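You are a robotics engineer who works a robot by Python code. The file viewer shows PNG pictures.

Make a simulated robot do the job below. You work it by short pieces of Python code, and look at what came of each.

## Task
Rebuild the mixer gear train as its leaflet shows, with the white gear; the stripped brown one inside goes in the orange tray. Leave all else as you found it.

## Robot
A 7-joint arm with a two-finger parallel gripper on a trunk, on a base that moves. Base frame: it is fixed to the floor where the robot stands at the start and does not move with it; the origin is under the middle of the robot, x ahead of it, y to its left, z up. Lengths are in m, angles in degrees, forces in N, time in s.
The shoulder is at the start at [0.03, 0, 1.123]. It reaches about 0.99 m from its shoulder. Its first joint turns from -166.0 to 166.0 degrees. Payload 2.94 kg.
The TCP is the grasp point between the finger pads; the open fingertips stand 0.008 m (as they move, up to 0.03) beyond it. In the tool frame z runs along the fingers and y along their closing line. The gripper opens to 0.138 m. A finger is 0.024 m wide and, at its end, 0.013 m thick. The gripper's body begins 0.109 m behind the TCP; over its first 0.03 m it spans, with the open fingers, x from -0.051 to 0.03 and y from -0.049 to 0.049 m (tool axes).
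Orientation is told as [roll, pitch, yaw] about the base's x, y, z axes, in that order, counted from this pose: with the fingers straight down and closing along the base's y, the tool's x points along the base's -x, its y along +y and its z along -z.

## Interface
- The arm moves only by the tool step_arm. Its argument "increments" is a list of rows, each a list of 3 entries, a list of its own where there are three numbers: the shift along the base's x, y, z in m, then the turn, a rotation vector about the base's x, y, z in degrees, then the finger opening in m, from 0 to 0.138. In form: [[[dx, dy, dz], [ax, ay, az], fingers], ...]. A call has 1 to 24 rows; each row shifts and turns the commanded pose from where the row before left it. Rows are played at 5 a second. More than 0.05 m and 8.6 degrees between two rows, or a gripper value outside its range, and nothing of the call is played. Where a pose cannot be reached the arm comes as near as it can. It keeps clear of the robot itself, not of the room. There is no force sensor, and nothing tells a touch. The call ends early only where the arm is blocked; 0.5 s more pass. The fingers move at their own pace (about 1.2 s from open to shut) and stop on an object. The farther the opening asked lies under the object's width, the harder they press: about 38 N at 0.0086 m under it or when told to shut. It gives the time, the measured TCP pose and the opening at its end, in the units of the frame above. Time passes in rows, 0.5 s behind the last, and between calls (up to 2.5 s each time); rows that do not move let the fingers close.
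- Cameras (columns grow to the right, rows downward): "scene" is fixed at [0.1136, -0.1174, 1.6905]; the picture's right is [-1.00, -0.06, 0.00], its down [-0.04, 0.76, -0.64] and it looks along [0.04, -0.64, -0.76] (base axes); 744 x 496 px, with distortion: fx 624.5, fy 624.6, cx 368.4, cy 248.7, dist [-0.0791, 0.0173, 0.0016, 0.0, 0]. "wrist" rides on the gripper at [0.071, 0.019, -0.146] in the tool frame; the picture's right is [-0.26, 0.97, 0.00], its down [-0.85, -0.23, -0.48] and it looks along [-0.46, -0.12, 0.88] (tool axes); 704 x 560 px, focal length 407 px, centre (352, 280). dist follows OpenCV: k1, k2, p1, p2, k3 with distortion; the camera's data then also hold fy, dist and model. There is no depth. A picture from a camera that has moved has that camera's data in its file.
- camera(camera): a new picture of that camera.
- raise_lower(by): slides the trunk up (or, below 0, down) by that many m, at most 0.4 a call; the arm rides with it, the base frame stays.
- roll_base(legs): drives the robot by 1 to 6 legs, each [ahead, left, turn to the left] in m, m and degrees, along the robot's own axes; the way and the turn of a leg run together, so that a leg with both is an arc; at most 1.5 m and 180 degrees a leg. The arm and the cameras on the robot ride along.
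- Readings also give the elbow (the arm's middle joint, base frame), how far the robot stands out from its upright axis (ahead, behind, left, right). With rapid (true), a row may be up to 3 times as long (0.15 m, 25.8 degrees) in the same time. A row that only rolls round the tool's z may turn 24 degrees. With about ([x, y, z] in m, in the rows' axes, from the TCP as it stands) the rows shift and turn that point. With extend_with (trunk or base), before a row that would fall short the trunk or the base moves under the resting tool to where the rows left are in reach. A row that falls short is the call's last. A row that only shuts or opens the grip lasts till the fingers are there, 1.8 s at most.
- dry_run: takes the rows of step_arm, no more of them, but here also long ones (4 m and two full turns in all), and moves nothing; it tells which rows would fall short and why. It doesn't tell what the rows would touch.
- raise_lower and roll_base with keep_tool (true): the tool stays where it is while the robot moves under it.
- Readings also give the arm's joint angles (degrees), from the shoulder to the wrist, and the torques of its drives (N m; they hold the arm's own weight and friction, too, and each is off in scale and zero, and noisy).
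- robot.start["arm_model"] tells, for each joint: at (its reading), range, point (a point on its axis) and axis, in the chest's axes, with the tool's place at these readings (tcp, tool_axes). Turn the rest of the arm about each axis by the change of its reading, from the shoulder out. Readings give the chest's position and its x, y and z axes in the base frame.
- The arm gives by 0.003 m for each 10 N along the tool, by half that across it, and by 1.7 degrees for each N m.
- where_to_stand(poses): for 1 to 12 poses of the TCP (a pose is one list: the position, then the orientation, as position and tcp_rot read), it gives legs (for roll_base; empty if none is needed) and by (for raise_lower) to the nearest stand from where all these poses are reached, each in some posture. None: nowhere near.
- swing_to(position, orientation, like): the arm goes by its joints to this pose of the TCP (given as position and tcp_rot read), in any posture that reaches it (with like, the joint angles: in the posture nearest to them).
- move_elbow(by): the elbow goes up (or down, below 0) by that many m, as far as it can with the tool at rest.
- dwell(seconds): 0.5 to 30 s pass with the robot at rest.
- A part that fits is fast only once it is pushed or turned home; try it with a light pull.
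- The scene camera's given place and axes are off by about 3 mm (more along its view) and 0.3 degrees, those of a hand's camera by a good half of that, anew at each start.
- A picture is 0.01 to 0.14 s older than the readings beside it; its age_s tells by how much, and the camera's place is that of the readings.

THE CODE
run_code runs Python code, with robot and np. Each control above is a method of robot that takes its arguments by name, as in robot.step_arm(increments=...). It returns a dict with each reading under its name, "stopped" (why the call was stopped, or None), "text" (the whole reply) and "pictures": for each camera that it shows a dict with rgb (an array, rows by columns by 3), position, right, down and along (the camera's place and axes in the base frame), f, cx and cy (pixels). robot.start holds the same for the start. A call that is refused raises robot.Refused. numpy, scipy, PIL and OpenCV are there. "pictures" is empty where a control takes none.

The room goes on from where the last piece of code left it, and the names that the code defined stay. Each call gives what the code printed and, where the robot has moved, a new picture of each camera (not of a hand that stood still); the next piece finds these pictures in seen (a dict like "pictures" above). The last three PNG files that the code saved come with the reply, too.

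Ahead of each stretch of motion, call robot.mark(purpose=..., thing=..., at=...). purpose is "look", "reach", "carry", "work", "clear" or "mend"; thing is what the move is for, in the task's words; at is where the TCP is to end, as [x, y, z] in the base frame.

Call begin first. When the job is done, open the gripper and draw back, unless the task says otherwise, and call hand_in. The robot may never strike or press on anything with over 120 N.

Request:
begin()

```text
The code runs in /workdir/runs/start0.
t: 0.0
position: [-0.1138, -0.4177, 1.0894]
tcp_rot: [0.0, 0.0, 0.1]
finger_gap: 0.1378
joint angles: [122.9, 12.2, 16.0, 101.5, -3.7, 66.8, -105.8]
joint torques: [0.48, -14.53, 0.24, -8.01, 0.09, -0.04, 0.06]
elbow: [-0.0206, -0.0955, 1.4658]
trunk travel left (down, up): [-0.343, 0.11]
robot x, y, heading: [-0.0007, -0.0002, 0.0]
stands out: [0.283, 0.283, 0.283, 0.511]
chest position: [0.0005, 0.0002, 1.1228]
chest axes: [[1.0, 0.0, 0.0], [0.0, 1.0, 0.0], [0.0, 0.0, 1.0]]
at 0 s; pictures: scene, wrist
```

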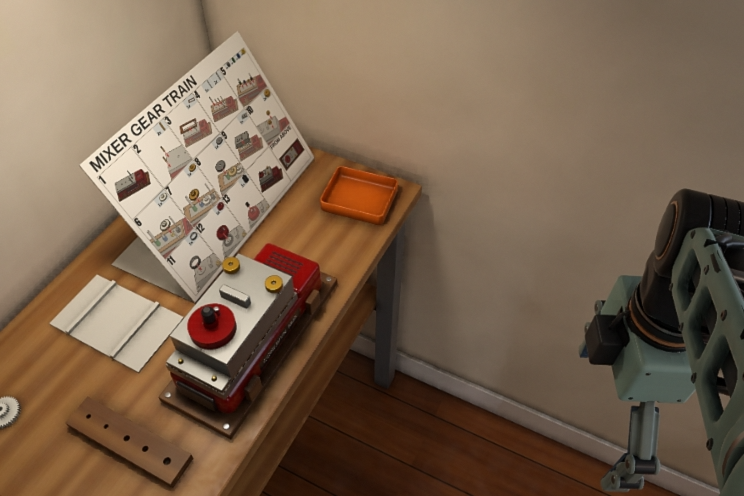

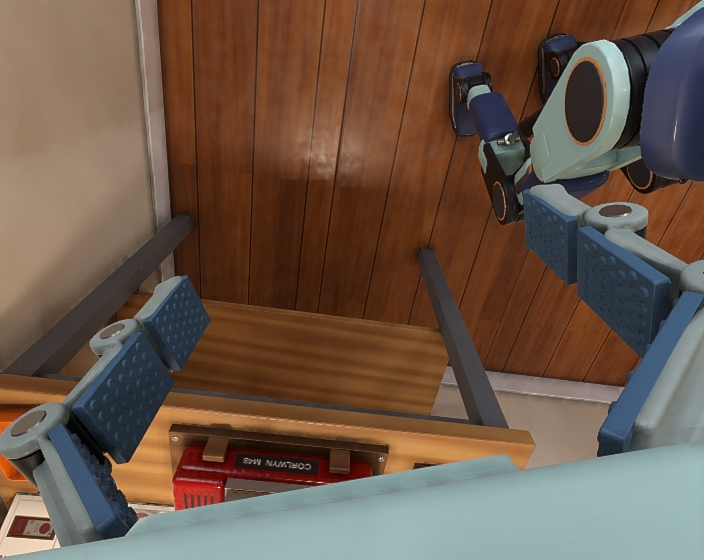

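```python
from PIL import Image
import cv2, json
print({k:v for k,v in robot.start.items() if k not in('pictures','text')})
P=robot.start['pictures']
for k in P: print(k,{a:b for a,b in P[k].items() if a!='rgb'})
im=P['scene']['rgb']
Image.fromarray(im[20:310,70:330]).resize((1300,1450),Image.LANCZOS).save('a.png')
Image.fromarray(im[230:496,0:350]).resize((1400,1064),Image.LANCZOS).save('b.png')
```

```text
{'stopped': None, 't': 0.0, 'position': [-0.1138, -0.4177, 1.0894], 'tcp_rot': [0.0, 0.0, 0.1], 'finger_gap': 0.1378, 'joint angles': [122.9, 12.2, 16.0, 101.5, -3.7, 66.8, -105.8], 'joint torques': [0.48, -14.53, 0.24, -8.01, 0.09, -0.04, 0.06], 'elbow': [-0.0206, -0.0955, 1.4658], 'trunk travel left (down, up)': [-0.343, 0.11], 'robot x, y, heading': [-0.0007, -0.0002, 0.0], 'stands out': [0.283, 0.283, 0.283, 0.511], 'chest position': [0.0005, 0.0002, 1.1228], 'chest axes': [[1.0, 0.0, 0.0], [0.0, 1.0, 0.0], [0.0, 0.0, 1.0]], 'arm_model': {'at': [122.89, 12.22, 16.02, 101.47, -3.65, 66.81, -105.78], 'range': [[-164.0, 164.0], [-84.0, 118.0], [-147.0, 147.0], [2.0, 147.0], [-164.0, 164.0], [-115.0, 115.0], [-172.0, 172.0]], 'point': [[0.03, 0.0, -0.14], [0.03, 0.0, 0.0], [0.0176, -0.0192, 0.1056], [-0.0209, -0.0961, 0.3449], [-0.0547, -0.2075, 0.3321], [-0.1142, -0.4181, 0.2384], [-0.1142, -0.4181, 0.1684]], 'axis': [[0.0, 0.0, -1.0], [0.8397, -0.5431, 0.0], [-0.115, -0.1778, 0.9773], [0.9536, -0.2955, 0.0584], [-0.25, -0.8846, -0.3938], [0.9623, -0.2719, -0.0002], [-0.0001, 0.0001, -1.0]], 'slides': [False, False, False, False, False, False, False], 'tcp': [-0.1142, -0.418, -0.0336], 'tool_axes': [[-1.0, 0.0, 0.0001], [0.0, 1.0, 0.0001], [-0.0001, 0.0001, -1.0]]}}
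scene {'position': array([ 0.1136, -0.1174,  1.6905]), 'right': array([-0.9983, -0.0589,  0.    ]), 'down': array([-0.045 ,  0.7629, -0.6449]), 'along': array([ 0.038 , -0.6438, -0.7643]), 'f': 624.5, 'cx': 368.4, 'cy': 248.7, 'fy': 624.6, 'dist': array([-0.0791,  0.0173,  0.0016,  0.    ,  0.    ]), 'model': 'radial', 'age_s': 0.035}
wrist {'position': array([-0.1852, -0.3986,  1.2358]), 'right': array([2.640e-01, 9.646e-01, 6.000e-04]), 'down': array([ 0.848 , -0.2324,  0.4764]), 'along': array([ 0.4596, -0.1252, -0.8793]), 'f': 407.2, 'cx': 352.0, 'cy': 280.0, 'age_s': 0.027}
at 0 s; pictures: a.png, b.png
```

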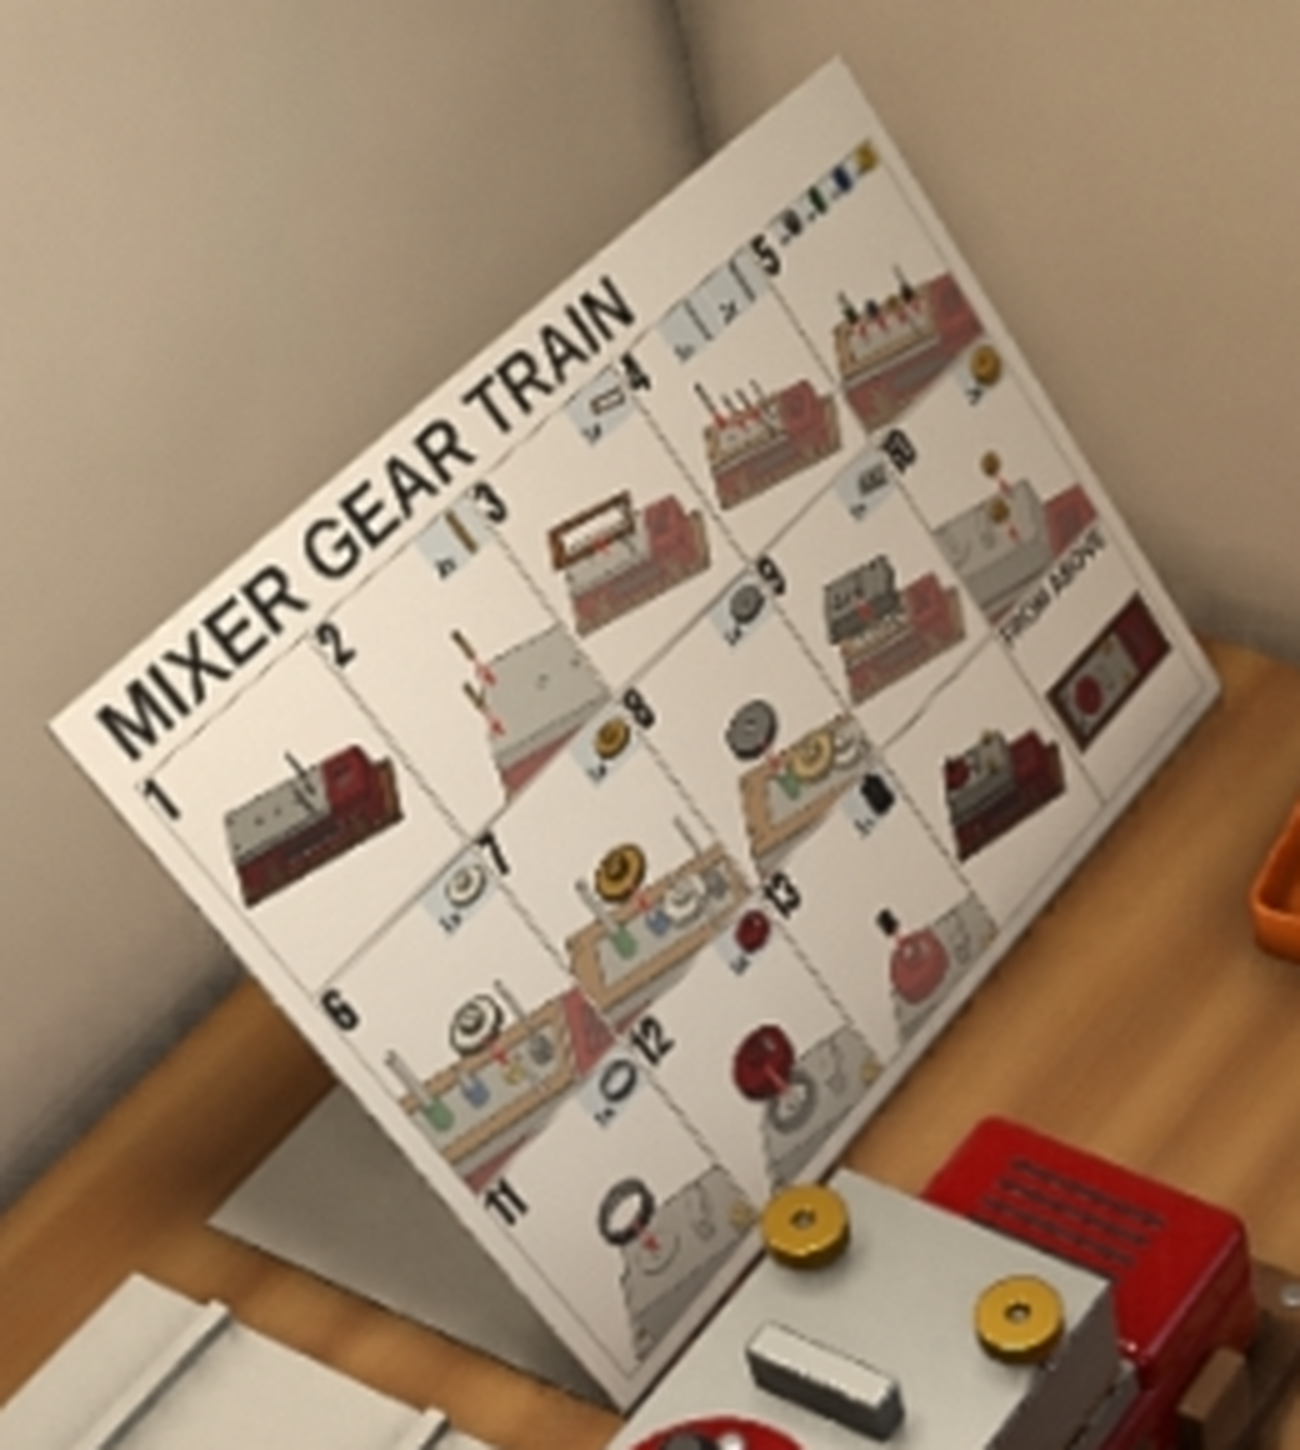

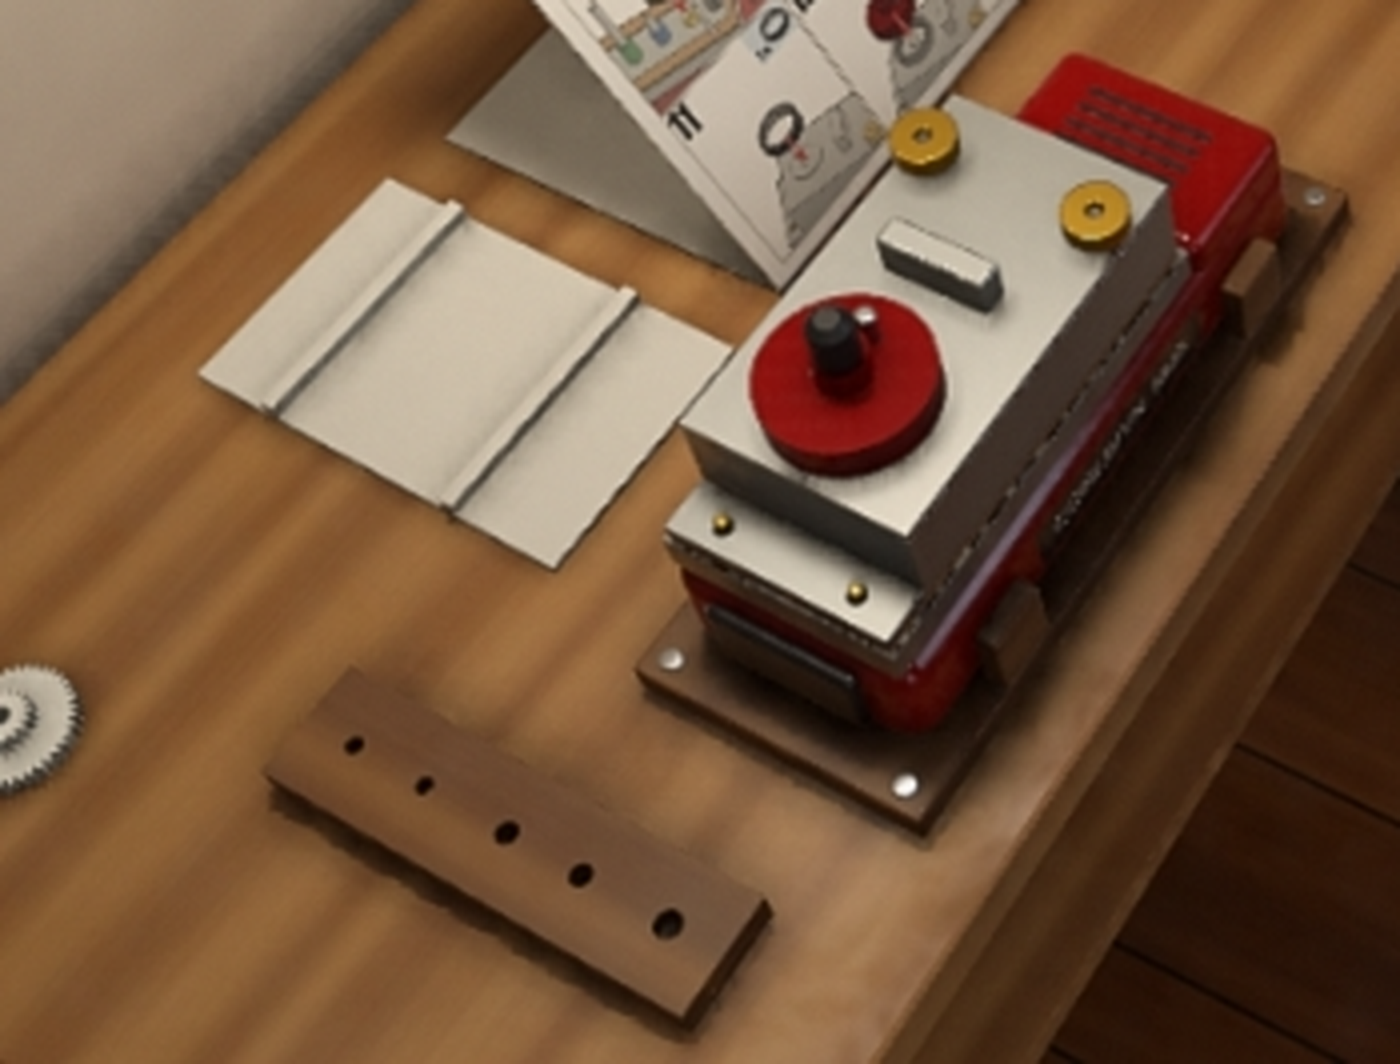

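```python
from scipy.spatial.transform import Rotation as Rot
np.set_printoptions(precision=4,suppress=True)
def ray(p,u,v):
    K=np.array([[p['f'],0,p['cx']],[0,p.get('fy',p['f']),p['cy']],[0,0,1.]])
    d=np.array(p.get('dist',np.zeros(5)),float)
    x,y=cv2.undistortPoints(np.array([[[u,v]]],float),K,d)[0,0]
    r=x*np.array(p['right'])+y*np.array(p['down'])+np.array(p['along'])
    return np.array(p['position']),r/np.linalg.norm(r)
def onz(p,u,v,z):
    o,r=ray(p,u,v); return o+r*(z-o[2])/r[2]
def proj(p,X):
    X=np.atleast_2d(X)-np.array(p['position'])
    c=np.stack([X@p['right'],X@p['down'],X@p['along']],1)
    K=np.array([[p['f'],0,p['cx']],[0,p.get('fy',p['f']),p['cy']],[0,0,1.]])
    d=np.array(p.get('dist',np.zeros(5)),float)
    return cv2.projectPoints(c,np.zeros(3),np.zeros(3),K,d)[0][:,0]
def tri(obs):
    A=np.zeros((3,3));b=np.zeros(3);R=[]
    for p,u,v in obs:
        o,r=ray(p,u,v);M=np.eye(3)-np.outer(r,r);A+=M;b+=M@o;R.append((o,M))
    X=np.linalg.solve(A,b)
    return X,np.array([np.linalg.norm(M@(X-o)) for o,M in R])
def crop(p,x0,y0,x1,y1,s,name,grid=None):
    im=Image.fromarray(p['rgb'][y0:y1,x0:x1]).resize(((x1-x0)*s,(y1-y0)*s),Image.BICUBIC)
    im.save(name)
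S0=P['scene'];W0=P['wrist']
crop(W0,0,360,560,560,3,'a.png')
print(tri([(S0,328.2,278.7),(W0,175.5,438)]))
print(tri([(S0,225.8,426),(W0,382,456)]))
```

```text
(array([ 0.2239, -0.7827,  0.8141]), array([0.0003, 0.0003]))
(array([ 0.3498, -0.4976,  0.8106]), array([0.0015, 0.0015]))
at 0 s; pictures: a.png
```

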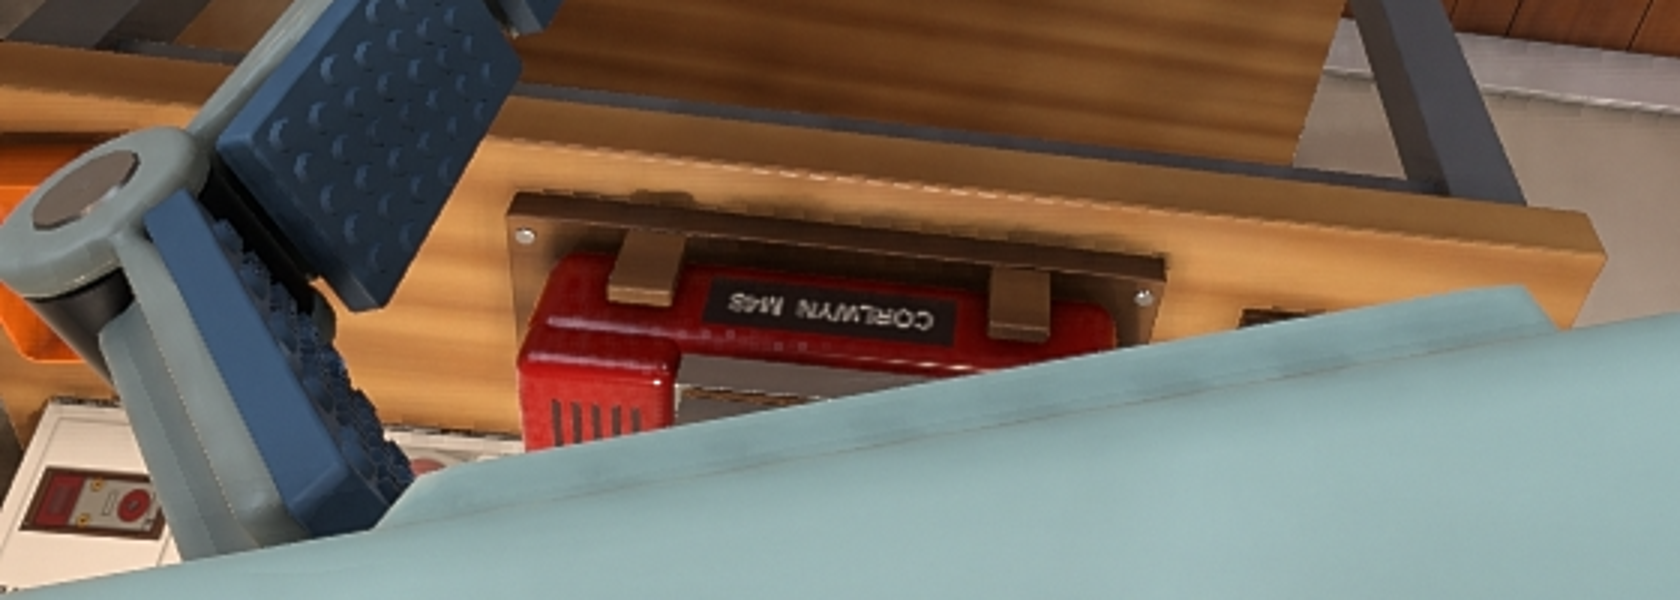

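```python
zt=0.80
pts={'tray':(359,197,.81),'white':(3,410,.81),'rack_a':(88.5,416,.815),'rack_e':(167,461,.815),'mat1':(97,275,zt),'mat2':(183,316,zt),'mat3':(139,372,zt),'mat4':(50,323.5,zt),
'leafBL':(194,302,zt),'leafBR':(314,158,zt),'tabcorner':(422,186,zt),'tabedge':(217,496,zt),'knob':(207,311,.97),'nut1':(230.6,264,.94),'nut2':(273.6,282.7,.94),'screw3':(168,394.7,.812),'back1':(0,332,zt),'back2':(118,215,zt)}
for k,(u,v,z) in pts.items(): print(k,onz(S0,u,v,z))
src=np.float32([[80,164.5],[237.5,31.5],[314,158],[194.5,303]])
dst=np.float32([[0,0],[1600,0],[1600,1130],[0,1130]])
H=cv2.getPerspectiveTransform(src,dst)
Image.fromarray(cv2.warpPerspective(S0['rgb'],H,(1600,1130),flags=cv2.INTER_CUBIC)).save('a.png')
```

```text
tray [ 0.1839 -0.992   0.81  ]
white [ 0.705  -0.4992  0.81  ]
rack_a [ 0.5627 -0.4979  0.815 ]
rack_e [ 0.4238 -0.4379  0.815 ]
mat1 [ 0.6495 -0.776   0.8   ]
mat2 [ 0.4677 -0.6976  0.8   ]
mat3 [ 0.513  -0.5856  0.8   ]
mat4 [ 0.6971 -0.667   0.8   ]
leafBL [ 0.4556 -0.7278  0.8   ]
leafBR [ 0.2886 -1.1134  0.8   ]
tabcorner [ 0.0585 -1.0412  0.8   ]
tabedge [ 0.3448 -0.3983  0.8   ]
knob [ 0.3683 -0.5973  0.97  ]
nut1 [ 0.3618 -0.7062  0.94  ]
nut2 [ 0.2895 -0.6743  0.94  ]
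screw3 [ 0.4504 -0.5434  0.812 ]
back1 [ 0.7796 -0.6439  0.8   ]
back2 [ 0.6585 -0.9259  0.8   ]
at 0 s; pictures: a.png
```

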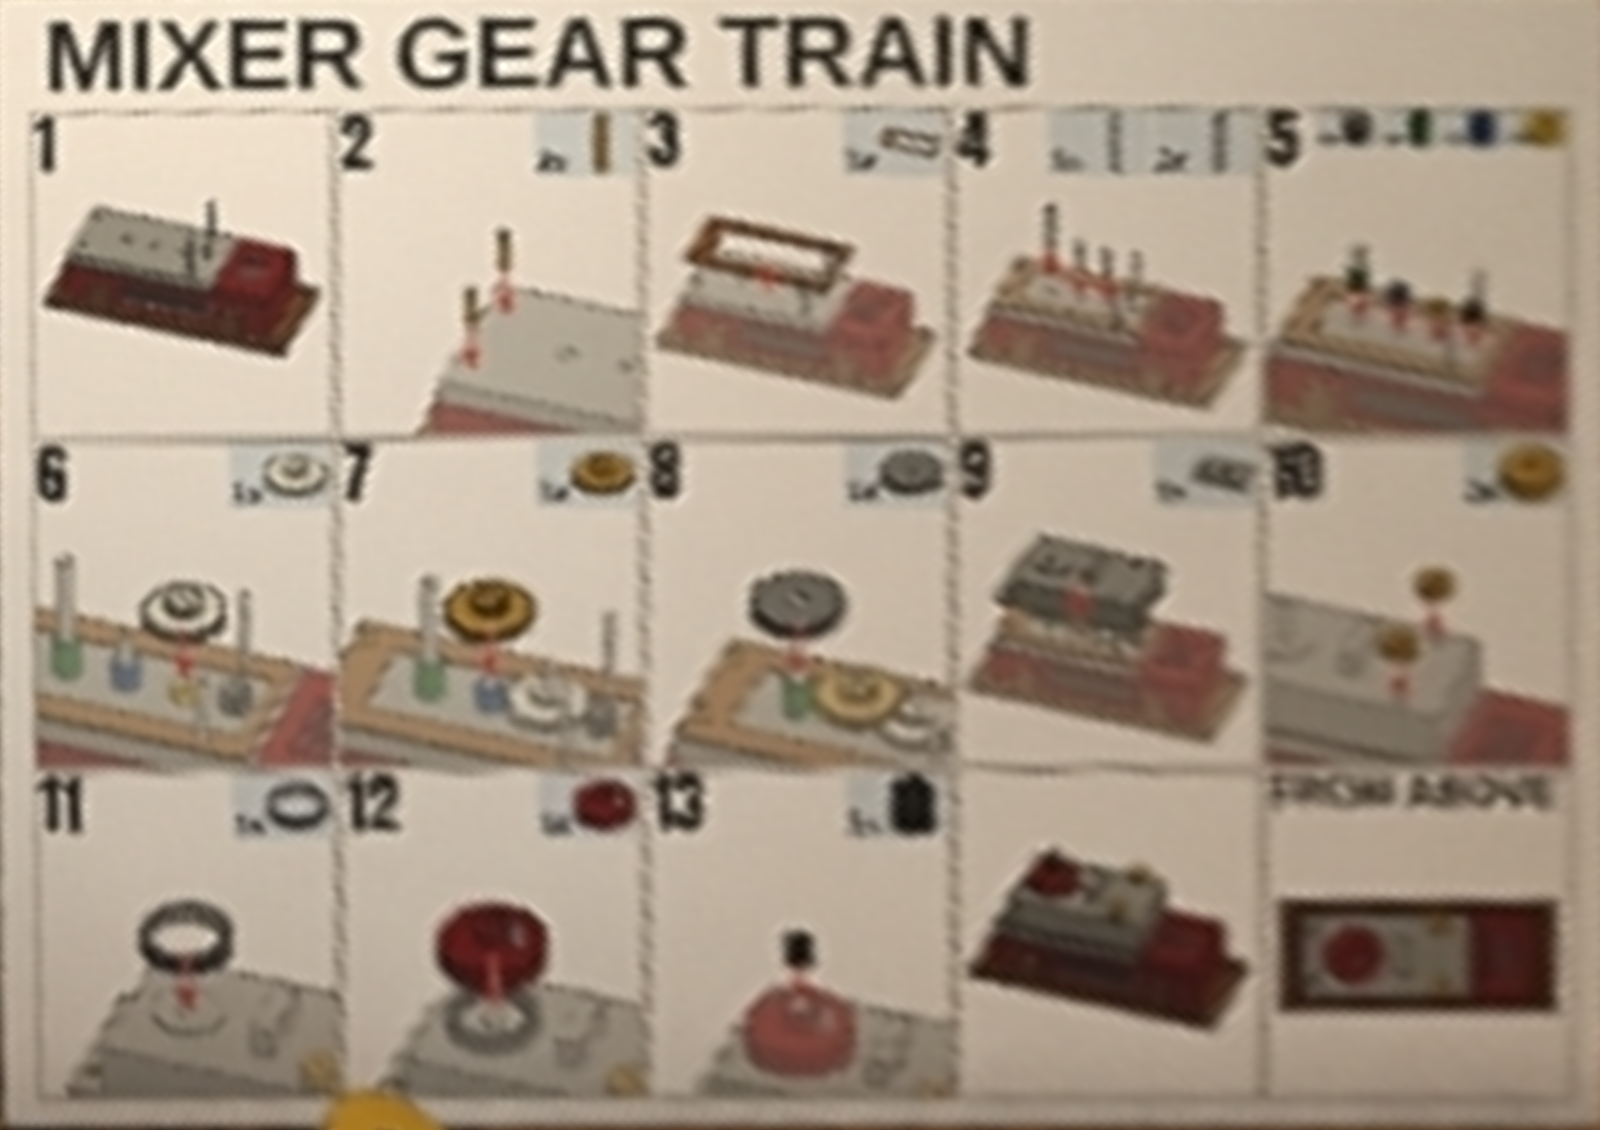

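```python
U=np.array([-0.404,-0.915,0]);U/=np.linalg.norm(U);V=np.array([-U[1],U[0],0]);Z=np.array([0,0,1.])
def uv(X): X=np.array(X);return np.array([X@U,X@V,X[2]])
def xy(u,v,z): return u*U+v*V+z*Z
for k,(u,v,z) in pts.items(): print(k,uv(onz(S0,u,v,z)))
poses=[[0.705,-0.499,0.81,0,0,66],[0.705,-0.499,0.95,0,0,66],[0.184,-0.992,0.83,0,0,66],[0.368,-0.597,1.05,0,0,66],[0.368,-0.597,.88,0,0,66],[0.58,-0.68,.81,0,0,66]]
r=robot.where_to_stand(poses=poses);print(r['text'])
r=robot.where_to_stand(poses=poses[2:]);print(r['text'])
r=robot.where_to_stand(poses=poses[:2]+poses[3:]);print(r['text'])
```

```text
tray [0.8332 0.5689 0.81  ]
white [0.1719 0.8465 0.81  ]
rack_a [0.2282 0.7159 0.815 ]
rack_e [0.2294 0.5646 0.815 ]
mat1 [0.4475 0.9076 0.8   ]
mat2 [0.4492 0.7096 0.8   ]
mat3 [0.3285 0.7058 0.8   ]
mat4 [0.3286 0.9071 0.8   ]
leafBL [0.4818 0.7107 0.8   ]
leafBR [0.9019 0.7137 0.8   ]
tabcorner [0.9289 0.474  0.8   ]
tabedge [0.2251 0.4763 0.8   ]
knob [0.3976 0.5781 0.97  ]
nut1 [0.4999 0.6163 0.94  ]
nut2 [0.5    0.5372 0.94  ]
screw3 [0.3151 0.6315 0.812 ]
back1 [0.2741 0.9733 0.8   ]
back2 [0.5811 0.9764 0.8   ]
legs: [[0.075, -0.375, 0.0]]
by: 0.0
legs: [[0.0, -0.525, 0.0]]
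by: 0.0
legs: [[0.075, -0.375, 0.0]]
by: 0.0
at 0 s; pictures: scene, wrist
```

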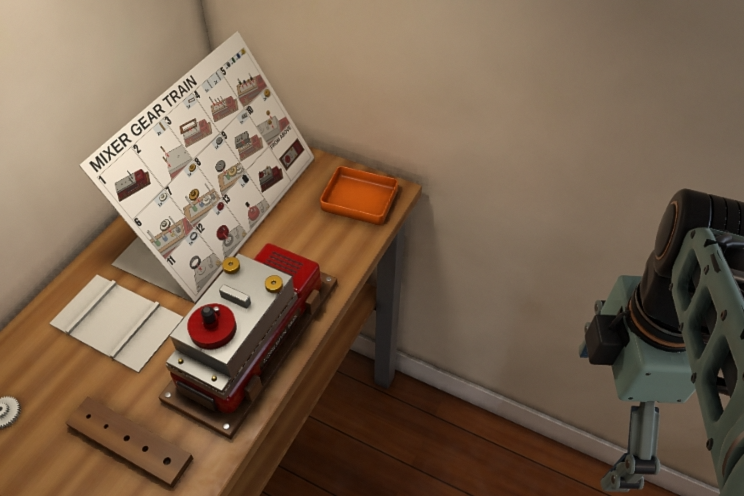

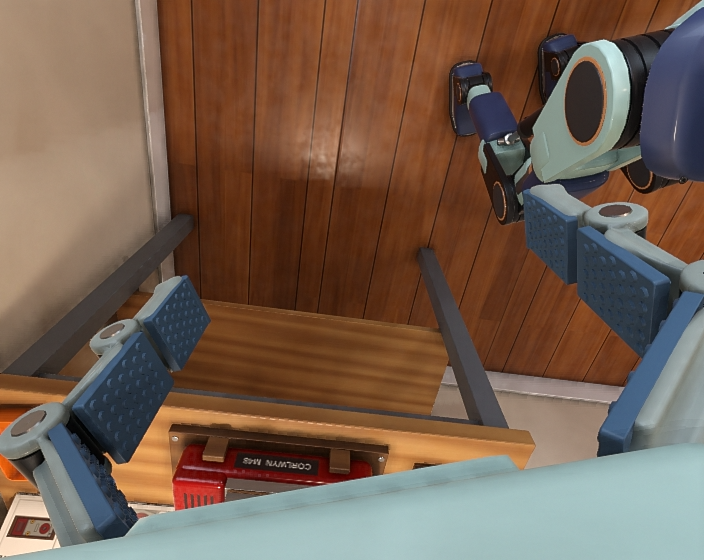

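```python
print('wall',uv(onz(S0,400,372,0)),uv(onz(S0,600,462,0)), uv(onz(W0,160,100,0)))
def on_u(p,a,b,u):
    o,r=ray(p,a,b);return o+r*(u-o@U)/(r@U)
print('leaf top',uv(on_u(S0,80,164.5,0.482)),uv(on_u(S0,237.5,31.5,0.902)))
AM=robot.start['arm_model']
R0=np.diag([-1.,1,-1])
def Rtool(rpy): return Rot.from_euler('xyz',rpy,degrees=True).as_matrix()@R0
def rpy_of(R): return Rot.from_matrix(R@R0.T).as_euler('xyz',degrees=True)
def fk(q):
    R=np.eye(3);t=np.zeros(3);pts=[]
    for i in range(7):
        a=np.array(AM['axis'][i]);a/=np.linalg.norm(a);p=np.array(AM['point'][i])
        pts.append(R@p+t)
        Ri=Rot.from_rotvec(a*np.radians(q[i]-AM['at'][i])).as_matrix()
        t=t+R@(p-Ri@p);R=R@Ri
    return R@np.array(AM['tcp'])+t,R@np.array(AM['tool_axes']).T,pts
print(fk(AM['at'])[:2])
for e in (2,10,20,30,40,50):
    q=list(AM['at']);q[3]=e;p=fk(q)[2];print(e,np.linalg.norm(p[5]-p[1]))
Rt=Rtool(robot.start['tcp_rot']);tp=np.array(robot.start['position'])
CAMp=Rt.T@(W0['position']-tp);CAMR=Rt.T@np.stack([W0['right'],W0['down'],W0['along']],1)
print(CAMp,CAMR)
def fakecam(pos,R):
    C=R@CAMR
    return dict(position=np.array(pos)+R@CAMp,right=C[:,0],down=C[:,1],along=C[:,2],f=407.2,cx=352.,cy=280.)
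print(W0['rgb'].shape)
```

```text
wall [0.9377 0.4936 0.    ] [ 0.934  -0.1269  0.    ] [0.9526 0.1689 0.    ]
leaf top [0.482  0.8594 1.0623] [0.902  0.8638 1.0608]
(array([-0.1142, -0.418 , -0.0336]), array([[-1.    ,  0.    , -0.0001],
       [ 0.    ,  1.    ,  0.0001],
       [ 0.0001,  0.0001, -1.    ]]))
2 0.711192571650085
10 0.7133650791572143
20 0.711194683120203
30 0.7036127200081879
40 0.6906769277581648
50 0.6724858182159255
[ 0.0714  0.0192 -0.1464] [[-0.2657 -0.8476 -0.4594]
 [ 0.9641 -0.2339 -0.126 ]
 [-0.0006 -0.4764  0.8793]]
(560, 704, 3)
at 0 s; pictures: none, as the robot has not moved
```

```python
YU=np.degrees(np.arctan2(V[1],V[0]));print(YU)
def Rt_(yaw,tilt=0,axis=None):
    R=Rtool([0,0,yaw])
    if tilt: R=Rot.from_rotvec(np.radians(tilt)*axis).as_matrix()@R
    return R
LF=[xy(.482,.712,.8),xy(.902,.712,.8),xy(.902,.862,1.062),xy(.482,.862,1.062)]
ims=[]
for (u,v,z,yaw,tilt) in [(.66,.58,1.05,YU,50),(.66,.60,1.02,YU,55),(.64,.55,1.06,YU+10,50),(.68,.62,1.06,YU,40)]:
    R=Rt_(yaw,tilt,U*-1) ;c=fakecam(xy(u,v,z),R)
    if R[:,2]@V<0: R=Rt_(yaw,tilt,U);c=fakecam(xy(u,v,z),R)
    im=W0['rgb'].copy();q=proj(c,LF).astype(np.int32);cv2.polylines(im,[q],True,(0,255,0),2)
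    print(uv(c['position']),q.tolist(),uv(R[:,2]))
    ims.append(im)
Image.fromarray(np.vstack([np.hstack(ims[:2]),np.hstack(ims[2:])])).save('a.png')
```

```text
-23.82289949252941
[0.6408 0.422  1.0894] [[533, -49], [68, 102], [192, 379], [571, 295]] [ 0.      0.766  -0.6428]
[0.6408 0.4391 1.0455] [[557, -81], [29, 96], [184, 387], [580, 300]] [ 0.      0.8192 -0.5736]
[0.6335 0.3905 1.0977] [[516, 14], [67, 64], [147, 348], [507, 320]] [-0.      0.766  -0.6428]
[0.6608 0.4712 1.1263] [[561, -44], [91, 108], [190, 410], [624, 318]] [-0.      0.6428 -0.766 ]
at 0 s; pictures: a.png
```

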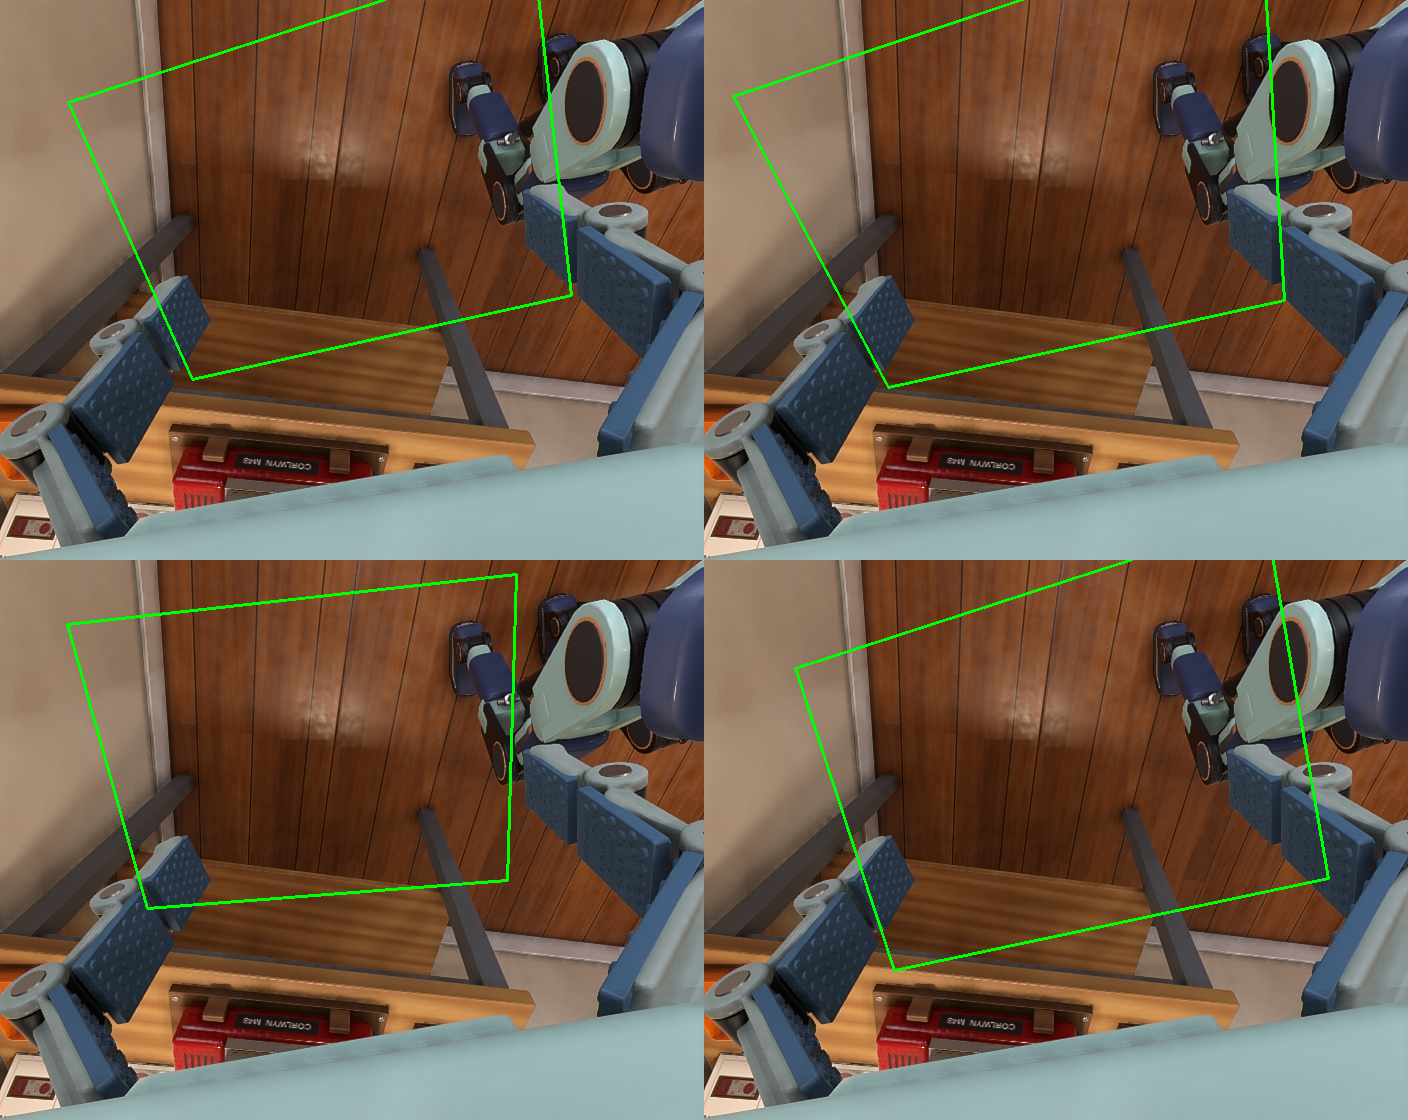

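```python
robot.mark(purpose='reach',thing='mixer',at=[-0.092,-0.789,1.089])
r=robot.roll_base(legs=[[0.022,-0.37,0]]);print(r['text'])
```

```text
t: 3.6
position: [-0.0921, -0.7893, 1.0891]
tcp_rot: [0.1, 0.0, 0.0]
finger_gap: 0.1378
joint angles: [122.9, 12.3, 16.0, 101.4, -3.7, 66.9, -105.8]
joint torques: [0.57, -14.33, 0.0, -7.98, -0.02, 0.19, 0.09]
elbow: [-0.0016, -0.4677, 1.468]
trunk travel left (down, up): [-0.343, 0.11]
robot x, y, heading: [0.0209, -0.371, -0.0]
stands out: [0.283, 0.283, 0.283, 0.512]
chest position: [0.022, -0.3714, 1.1231]
chest axes: [[1.0, -0.0015, -0.0002], [0.0015, 1.0, 0.0011], [0.0002, -0.0011, 1.0]]
at 4 s; pictures: scene, wrist
```

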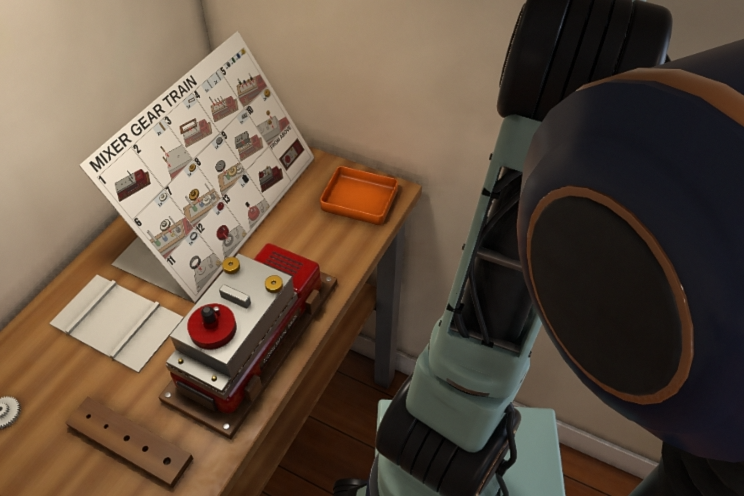

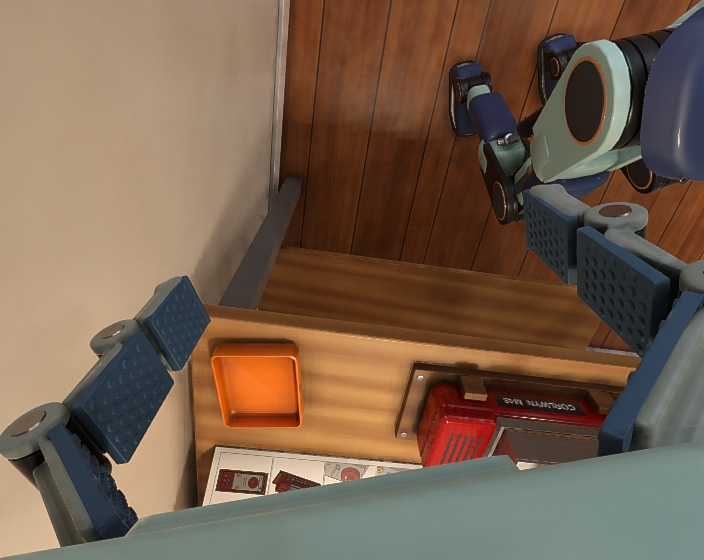

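```python
W1=seen['wrist'];S1=seen['scene']
from scipy.spatial.transform import Slerp
class St: pass
st=St();st.p=np.array(r['position']);st.R=Rtool([0,0,0]);st.g=0.138;st.last=r
def plan(wps,start=None):
    # wps: (pos,R or None,gap or None,max step m[,max deg])
    p,R,g=start or (st.p,st.R,st.g);out=[]
    for w in wps:
        p1=np.array(w[0],float) if w[0] is not None else p;R1=R if w[1] is None else w[1];g1=g if w[2] is None else w[2]
        ms=w[3] if len(w)>3 else .04;md=w[4] if len(w)>4 else 8.0
        rv=Rot.from_matrix(R1@R.T).as_rotvec()
        n=max(1,int(np.ceil(max(np.linalg.norm(p1-p)/ms,np.degrees(np.linalg.norm(rv))/md)-1e-6)))
        for i in range(1,n+1):
            out.append((p+(p1-p)*i/n,Rot.from_rotvec(rv*i/n).as_matrix()@R,g+(g1-g)*i/n))
        p,R,g=p1,R1,g1
    return out
def rows_of(poses):
    p,R=st.p,st.R;rows=[]
    for p1,R1,g in poses:
        rows.append([[float(a) for a in p1-p],[float(a) for a in np.degrees(Rot.from_matrix(R1@R.T).as_rotvec())],float(np.clip(g,0,.138))]);p,R=p1,R1
    return rows
def report(r):
    e=np.array(r['position'])-st.p
    er=np.degrees(Rot.from_matrix(Rtool(r['tcp_rot'])@st.R.T).as_rotvec())
    print('t',r['t'],'uvz',uv(r['position']),'err mm',np.round(uv(e)*1000,1),'rot err',np.round(uv(er),2),'gap',r['finger_gap'],'stopped',r['stopped'])
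    print('   q',r['joint angles'],'tau',r['joint torques'])
def play(poses,quiet=False):
    while poses:
        c,poses=poses[:24],poses[24:]
        r=robot.step_arm(increments=rows_of(c));st.p,st.R,st.g=c[-1];st.last=r
        if not quiet or r['stopped']: report(r)
        if r['stopped']: print(r['text']);raise RuntimeError('stopped')
    return r
def go(*wps,**k): return play(plan(wps),**k)
def dry(*wps):
    ps=plan(wps);print(len(ps),robot.dry_run(increments=rows_of(ps[:24]))['text'])
ims=[]
for (u,v,z,yaw,tilt) in [(.66,.62,1.05,YU+12,38),(.66,.64,1.04,YU+12,38),(.65,.62,1.04,YU+14,42),(.67,.63,1.06,YU+10,35)]:
    R=Rt_(yaw,tilt,U) ;c=fakecam(xy(u,v,z),R)
    im=W0['rgb'].copy();q=proj(c,LF).astype(np.int32);cv2.polylines(im,[q],True,(0,255,0),2)
    print(uv(c['position']),q.tolist(),uv(R[:,2]))
    ims.append(im)
Image.fromarray(np.vstack([np.hstack(ims[:2]),np.hstack(ims[2:])])).save('a.png')
dry((xy(.66,.62,1.05),Rt_(YU+12,38,U),None))
```

```text
[0.656  0.4717 1.1199] [[557, 35], [69, 68], [110, 401], [557, 381]] [-0.      0.6157 -0.788 ]
[0.656  0.4917 1.1099] [[570, 19], [49, 55], [95, 409], [569, 388]] [-0.      0.6157 -0.788 ]
[0.6486 0.4671 1.0993] [[557, 27], [42, 42], [92, 387], [536, 379]] [ 0.      0.6691 -0.7431]
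[0.6635 0.4857 1.1377] [[563, 25], [85, 77], [124, 407], [583, 374]] [-0.      0.5736 -0.8192]
10 every row is in reach
at 4 s; pictures: scene, wrist, a.png
```

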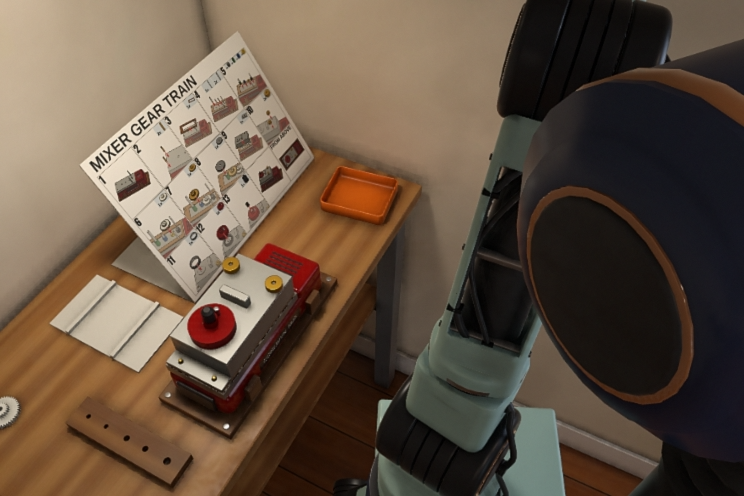

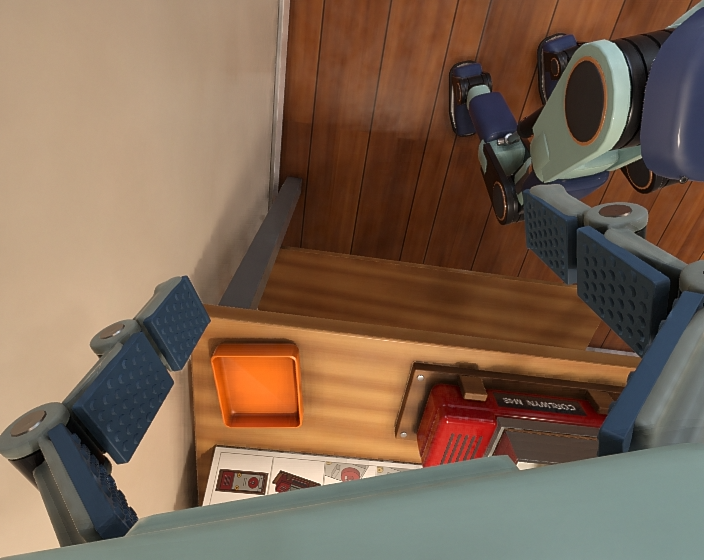

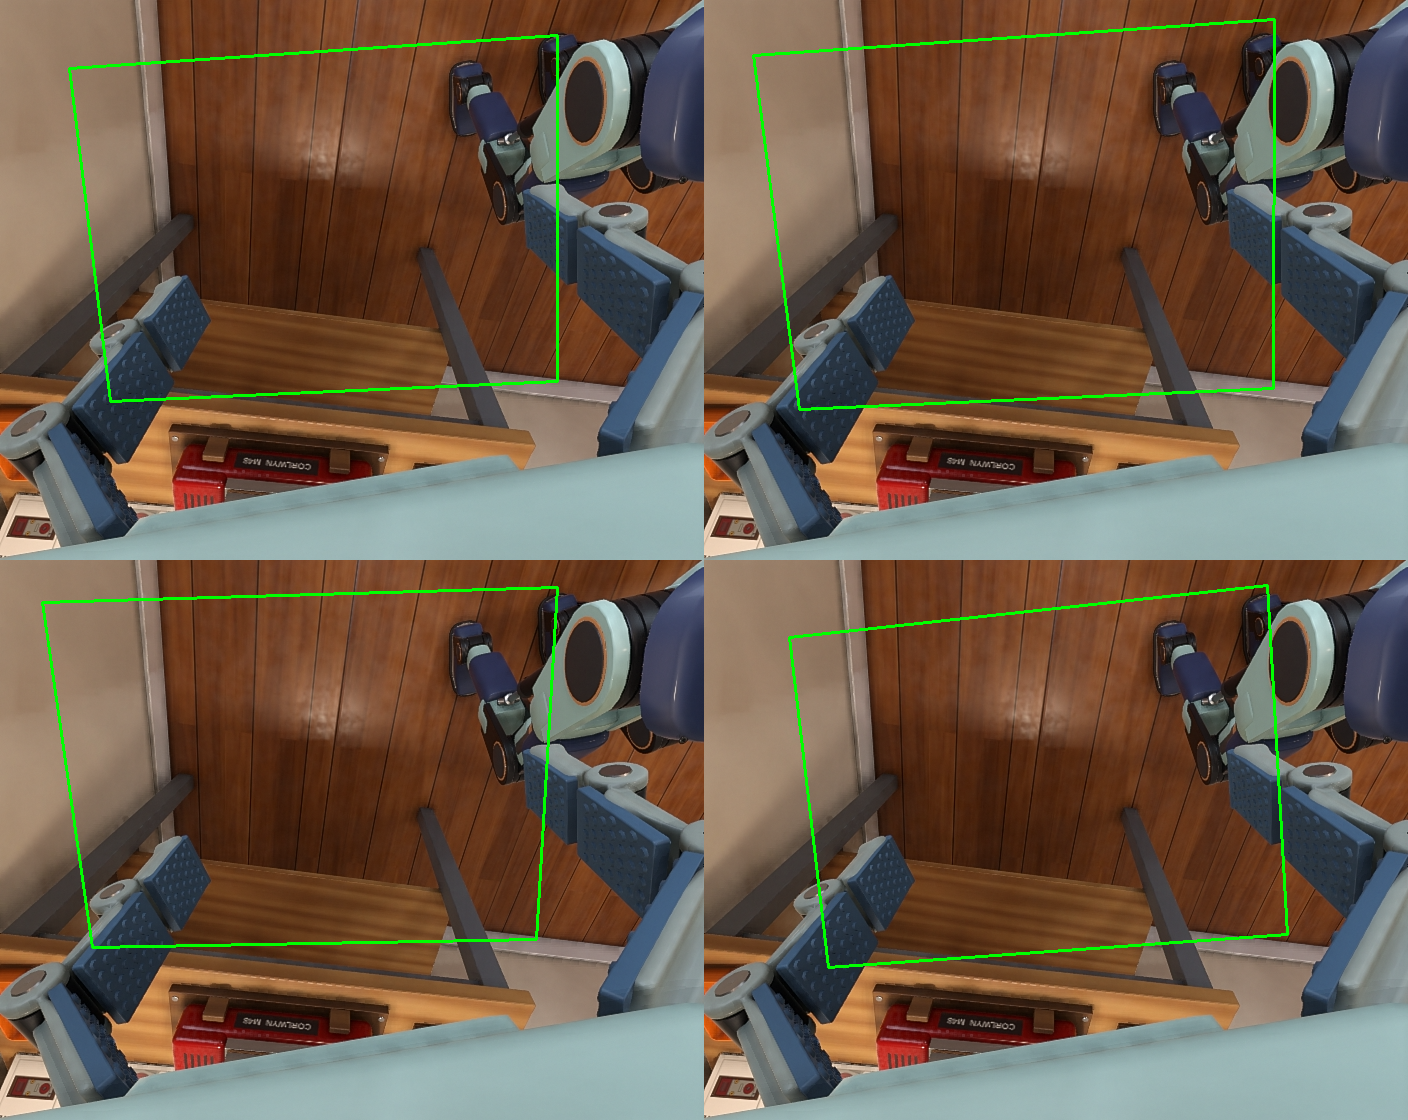

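```python
robot.mark(purpose='look',thing='leaflet',at=list(xy(.62,.635,1.05)))
go((xy(.70,.63,1.05),Rt_(YU+12,38,U),None,.045))
WL1=robot.camera(camera='wrist')['pictures']['wrist']
go((xy(.62,.635,1.05),Rt_(YU+12,36,U),None,.04))
WL2=robot.camera(camera='wrist')['pictures']['wrist']
def rect(p,name,W=1680,Hh=1200):
    q=proj(p,[LF[3],LF[2],LF[1],LF[0]]).astype(np.float32)
    H=cv2.getPerspectiveTransform(q,np.float32([[0,0],[W,0],[W,Hh],[0,Hh]]))
    im=cv2.warpPerspective(p['rgb'],H,(W,Hh),flags=cv2.INTER_LANCZOS4);Image.fromarray(im).save(name);return im
L1=rect(WL1,'a.png');L2=rect(WL2,'b.png')
```

```text
t 6.5 uvz [0.7005 0.6293 1.0546] err mm [ 0.5 -0.7  4.6] rot err [ 0.08 -0.04 -0.42] gap 0.1378 stopped None
   q [105.2, 24.0, 32.5, 105.1, 31.4, 34.5, -88.8] tau [0.15, -15.43, 1.54, -8.04, 0.7, -0.3, 0.09]
t 7.6 uvz [0.6209 0.6326 1.0515] err mm [ 0.9 -2.4  1.5] rot err [-0.01 -0.35  0.07] gap 0.1378 stopped None
   q [101.9, 15.7, 34.9, 115.9, 34.2, 29.4, -85.3] tau [0.22, -12.9, 0.98, -8.07, 0.57, -0.43, 0.12]
at 8 s; pictures: scene, wrist, a.png, b.png
```

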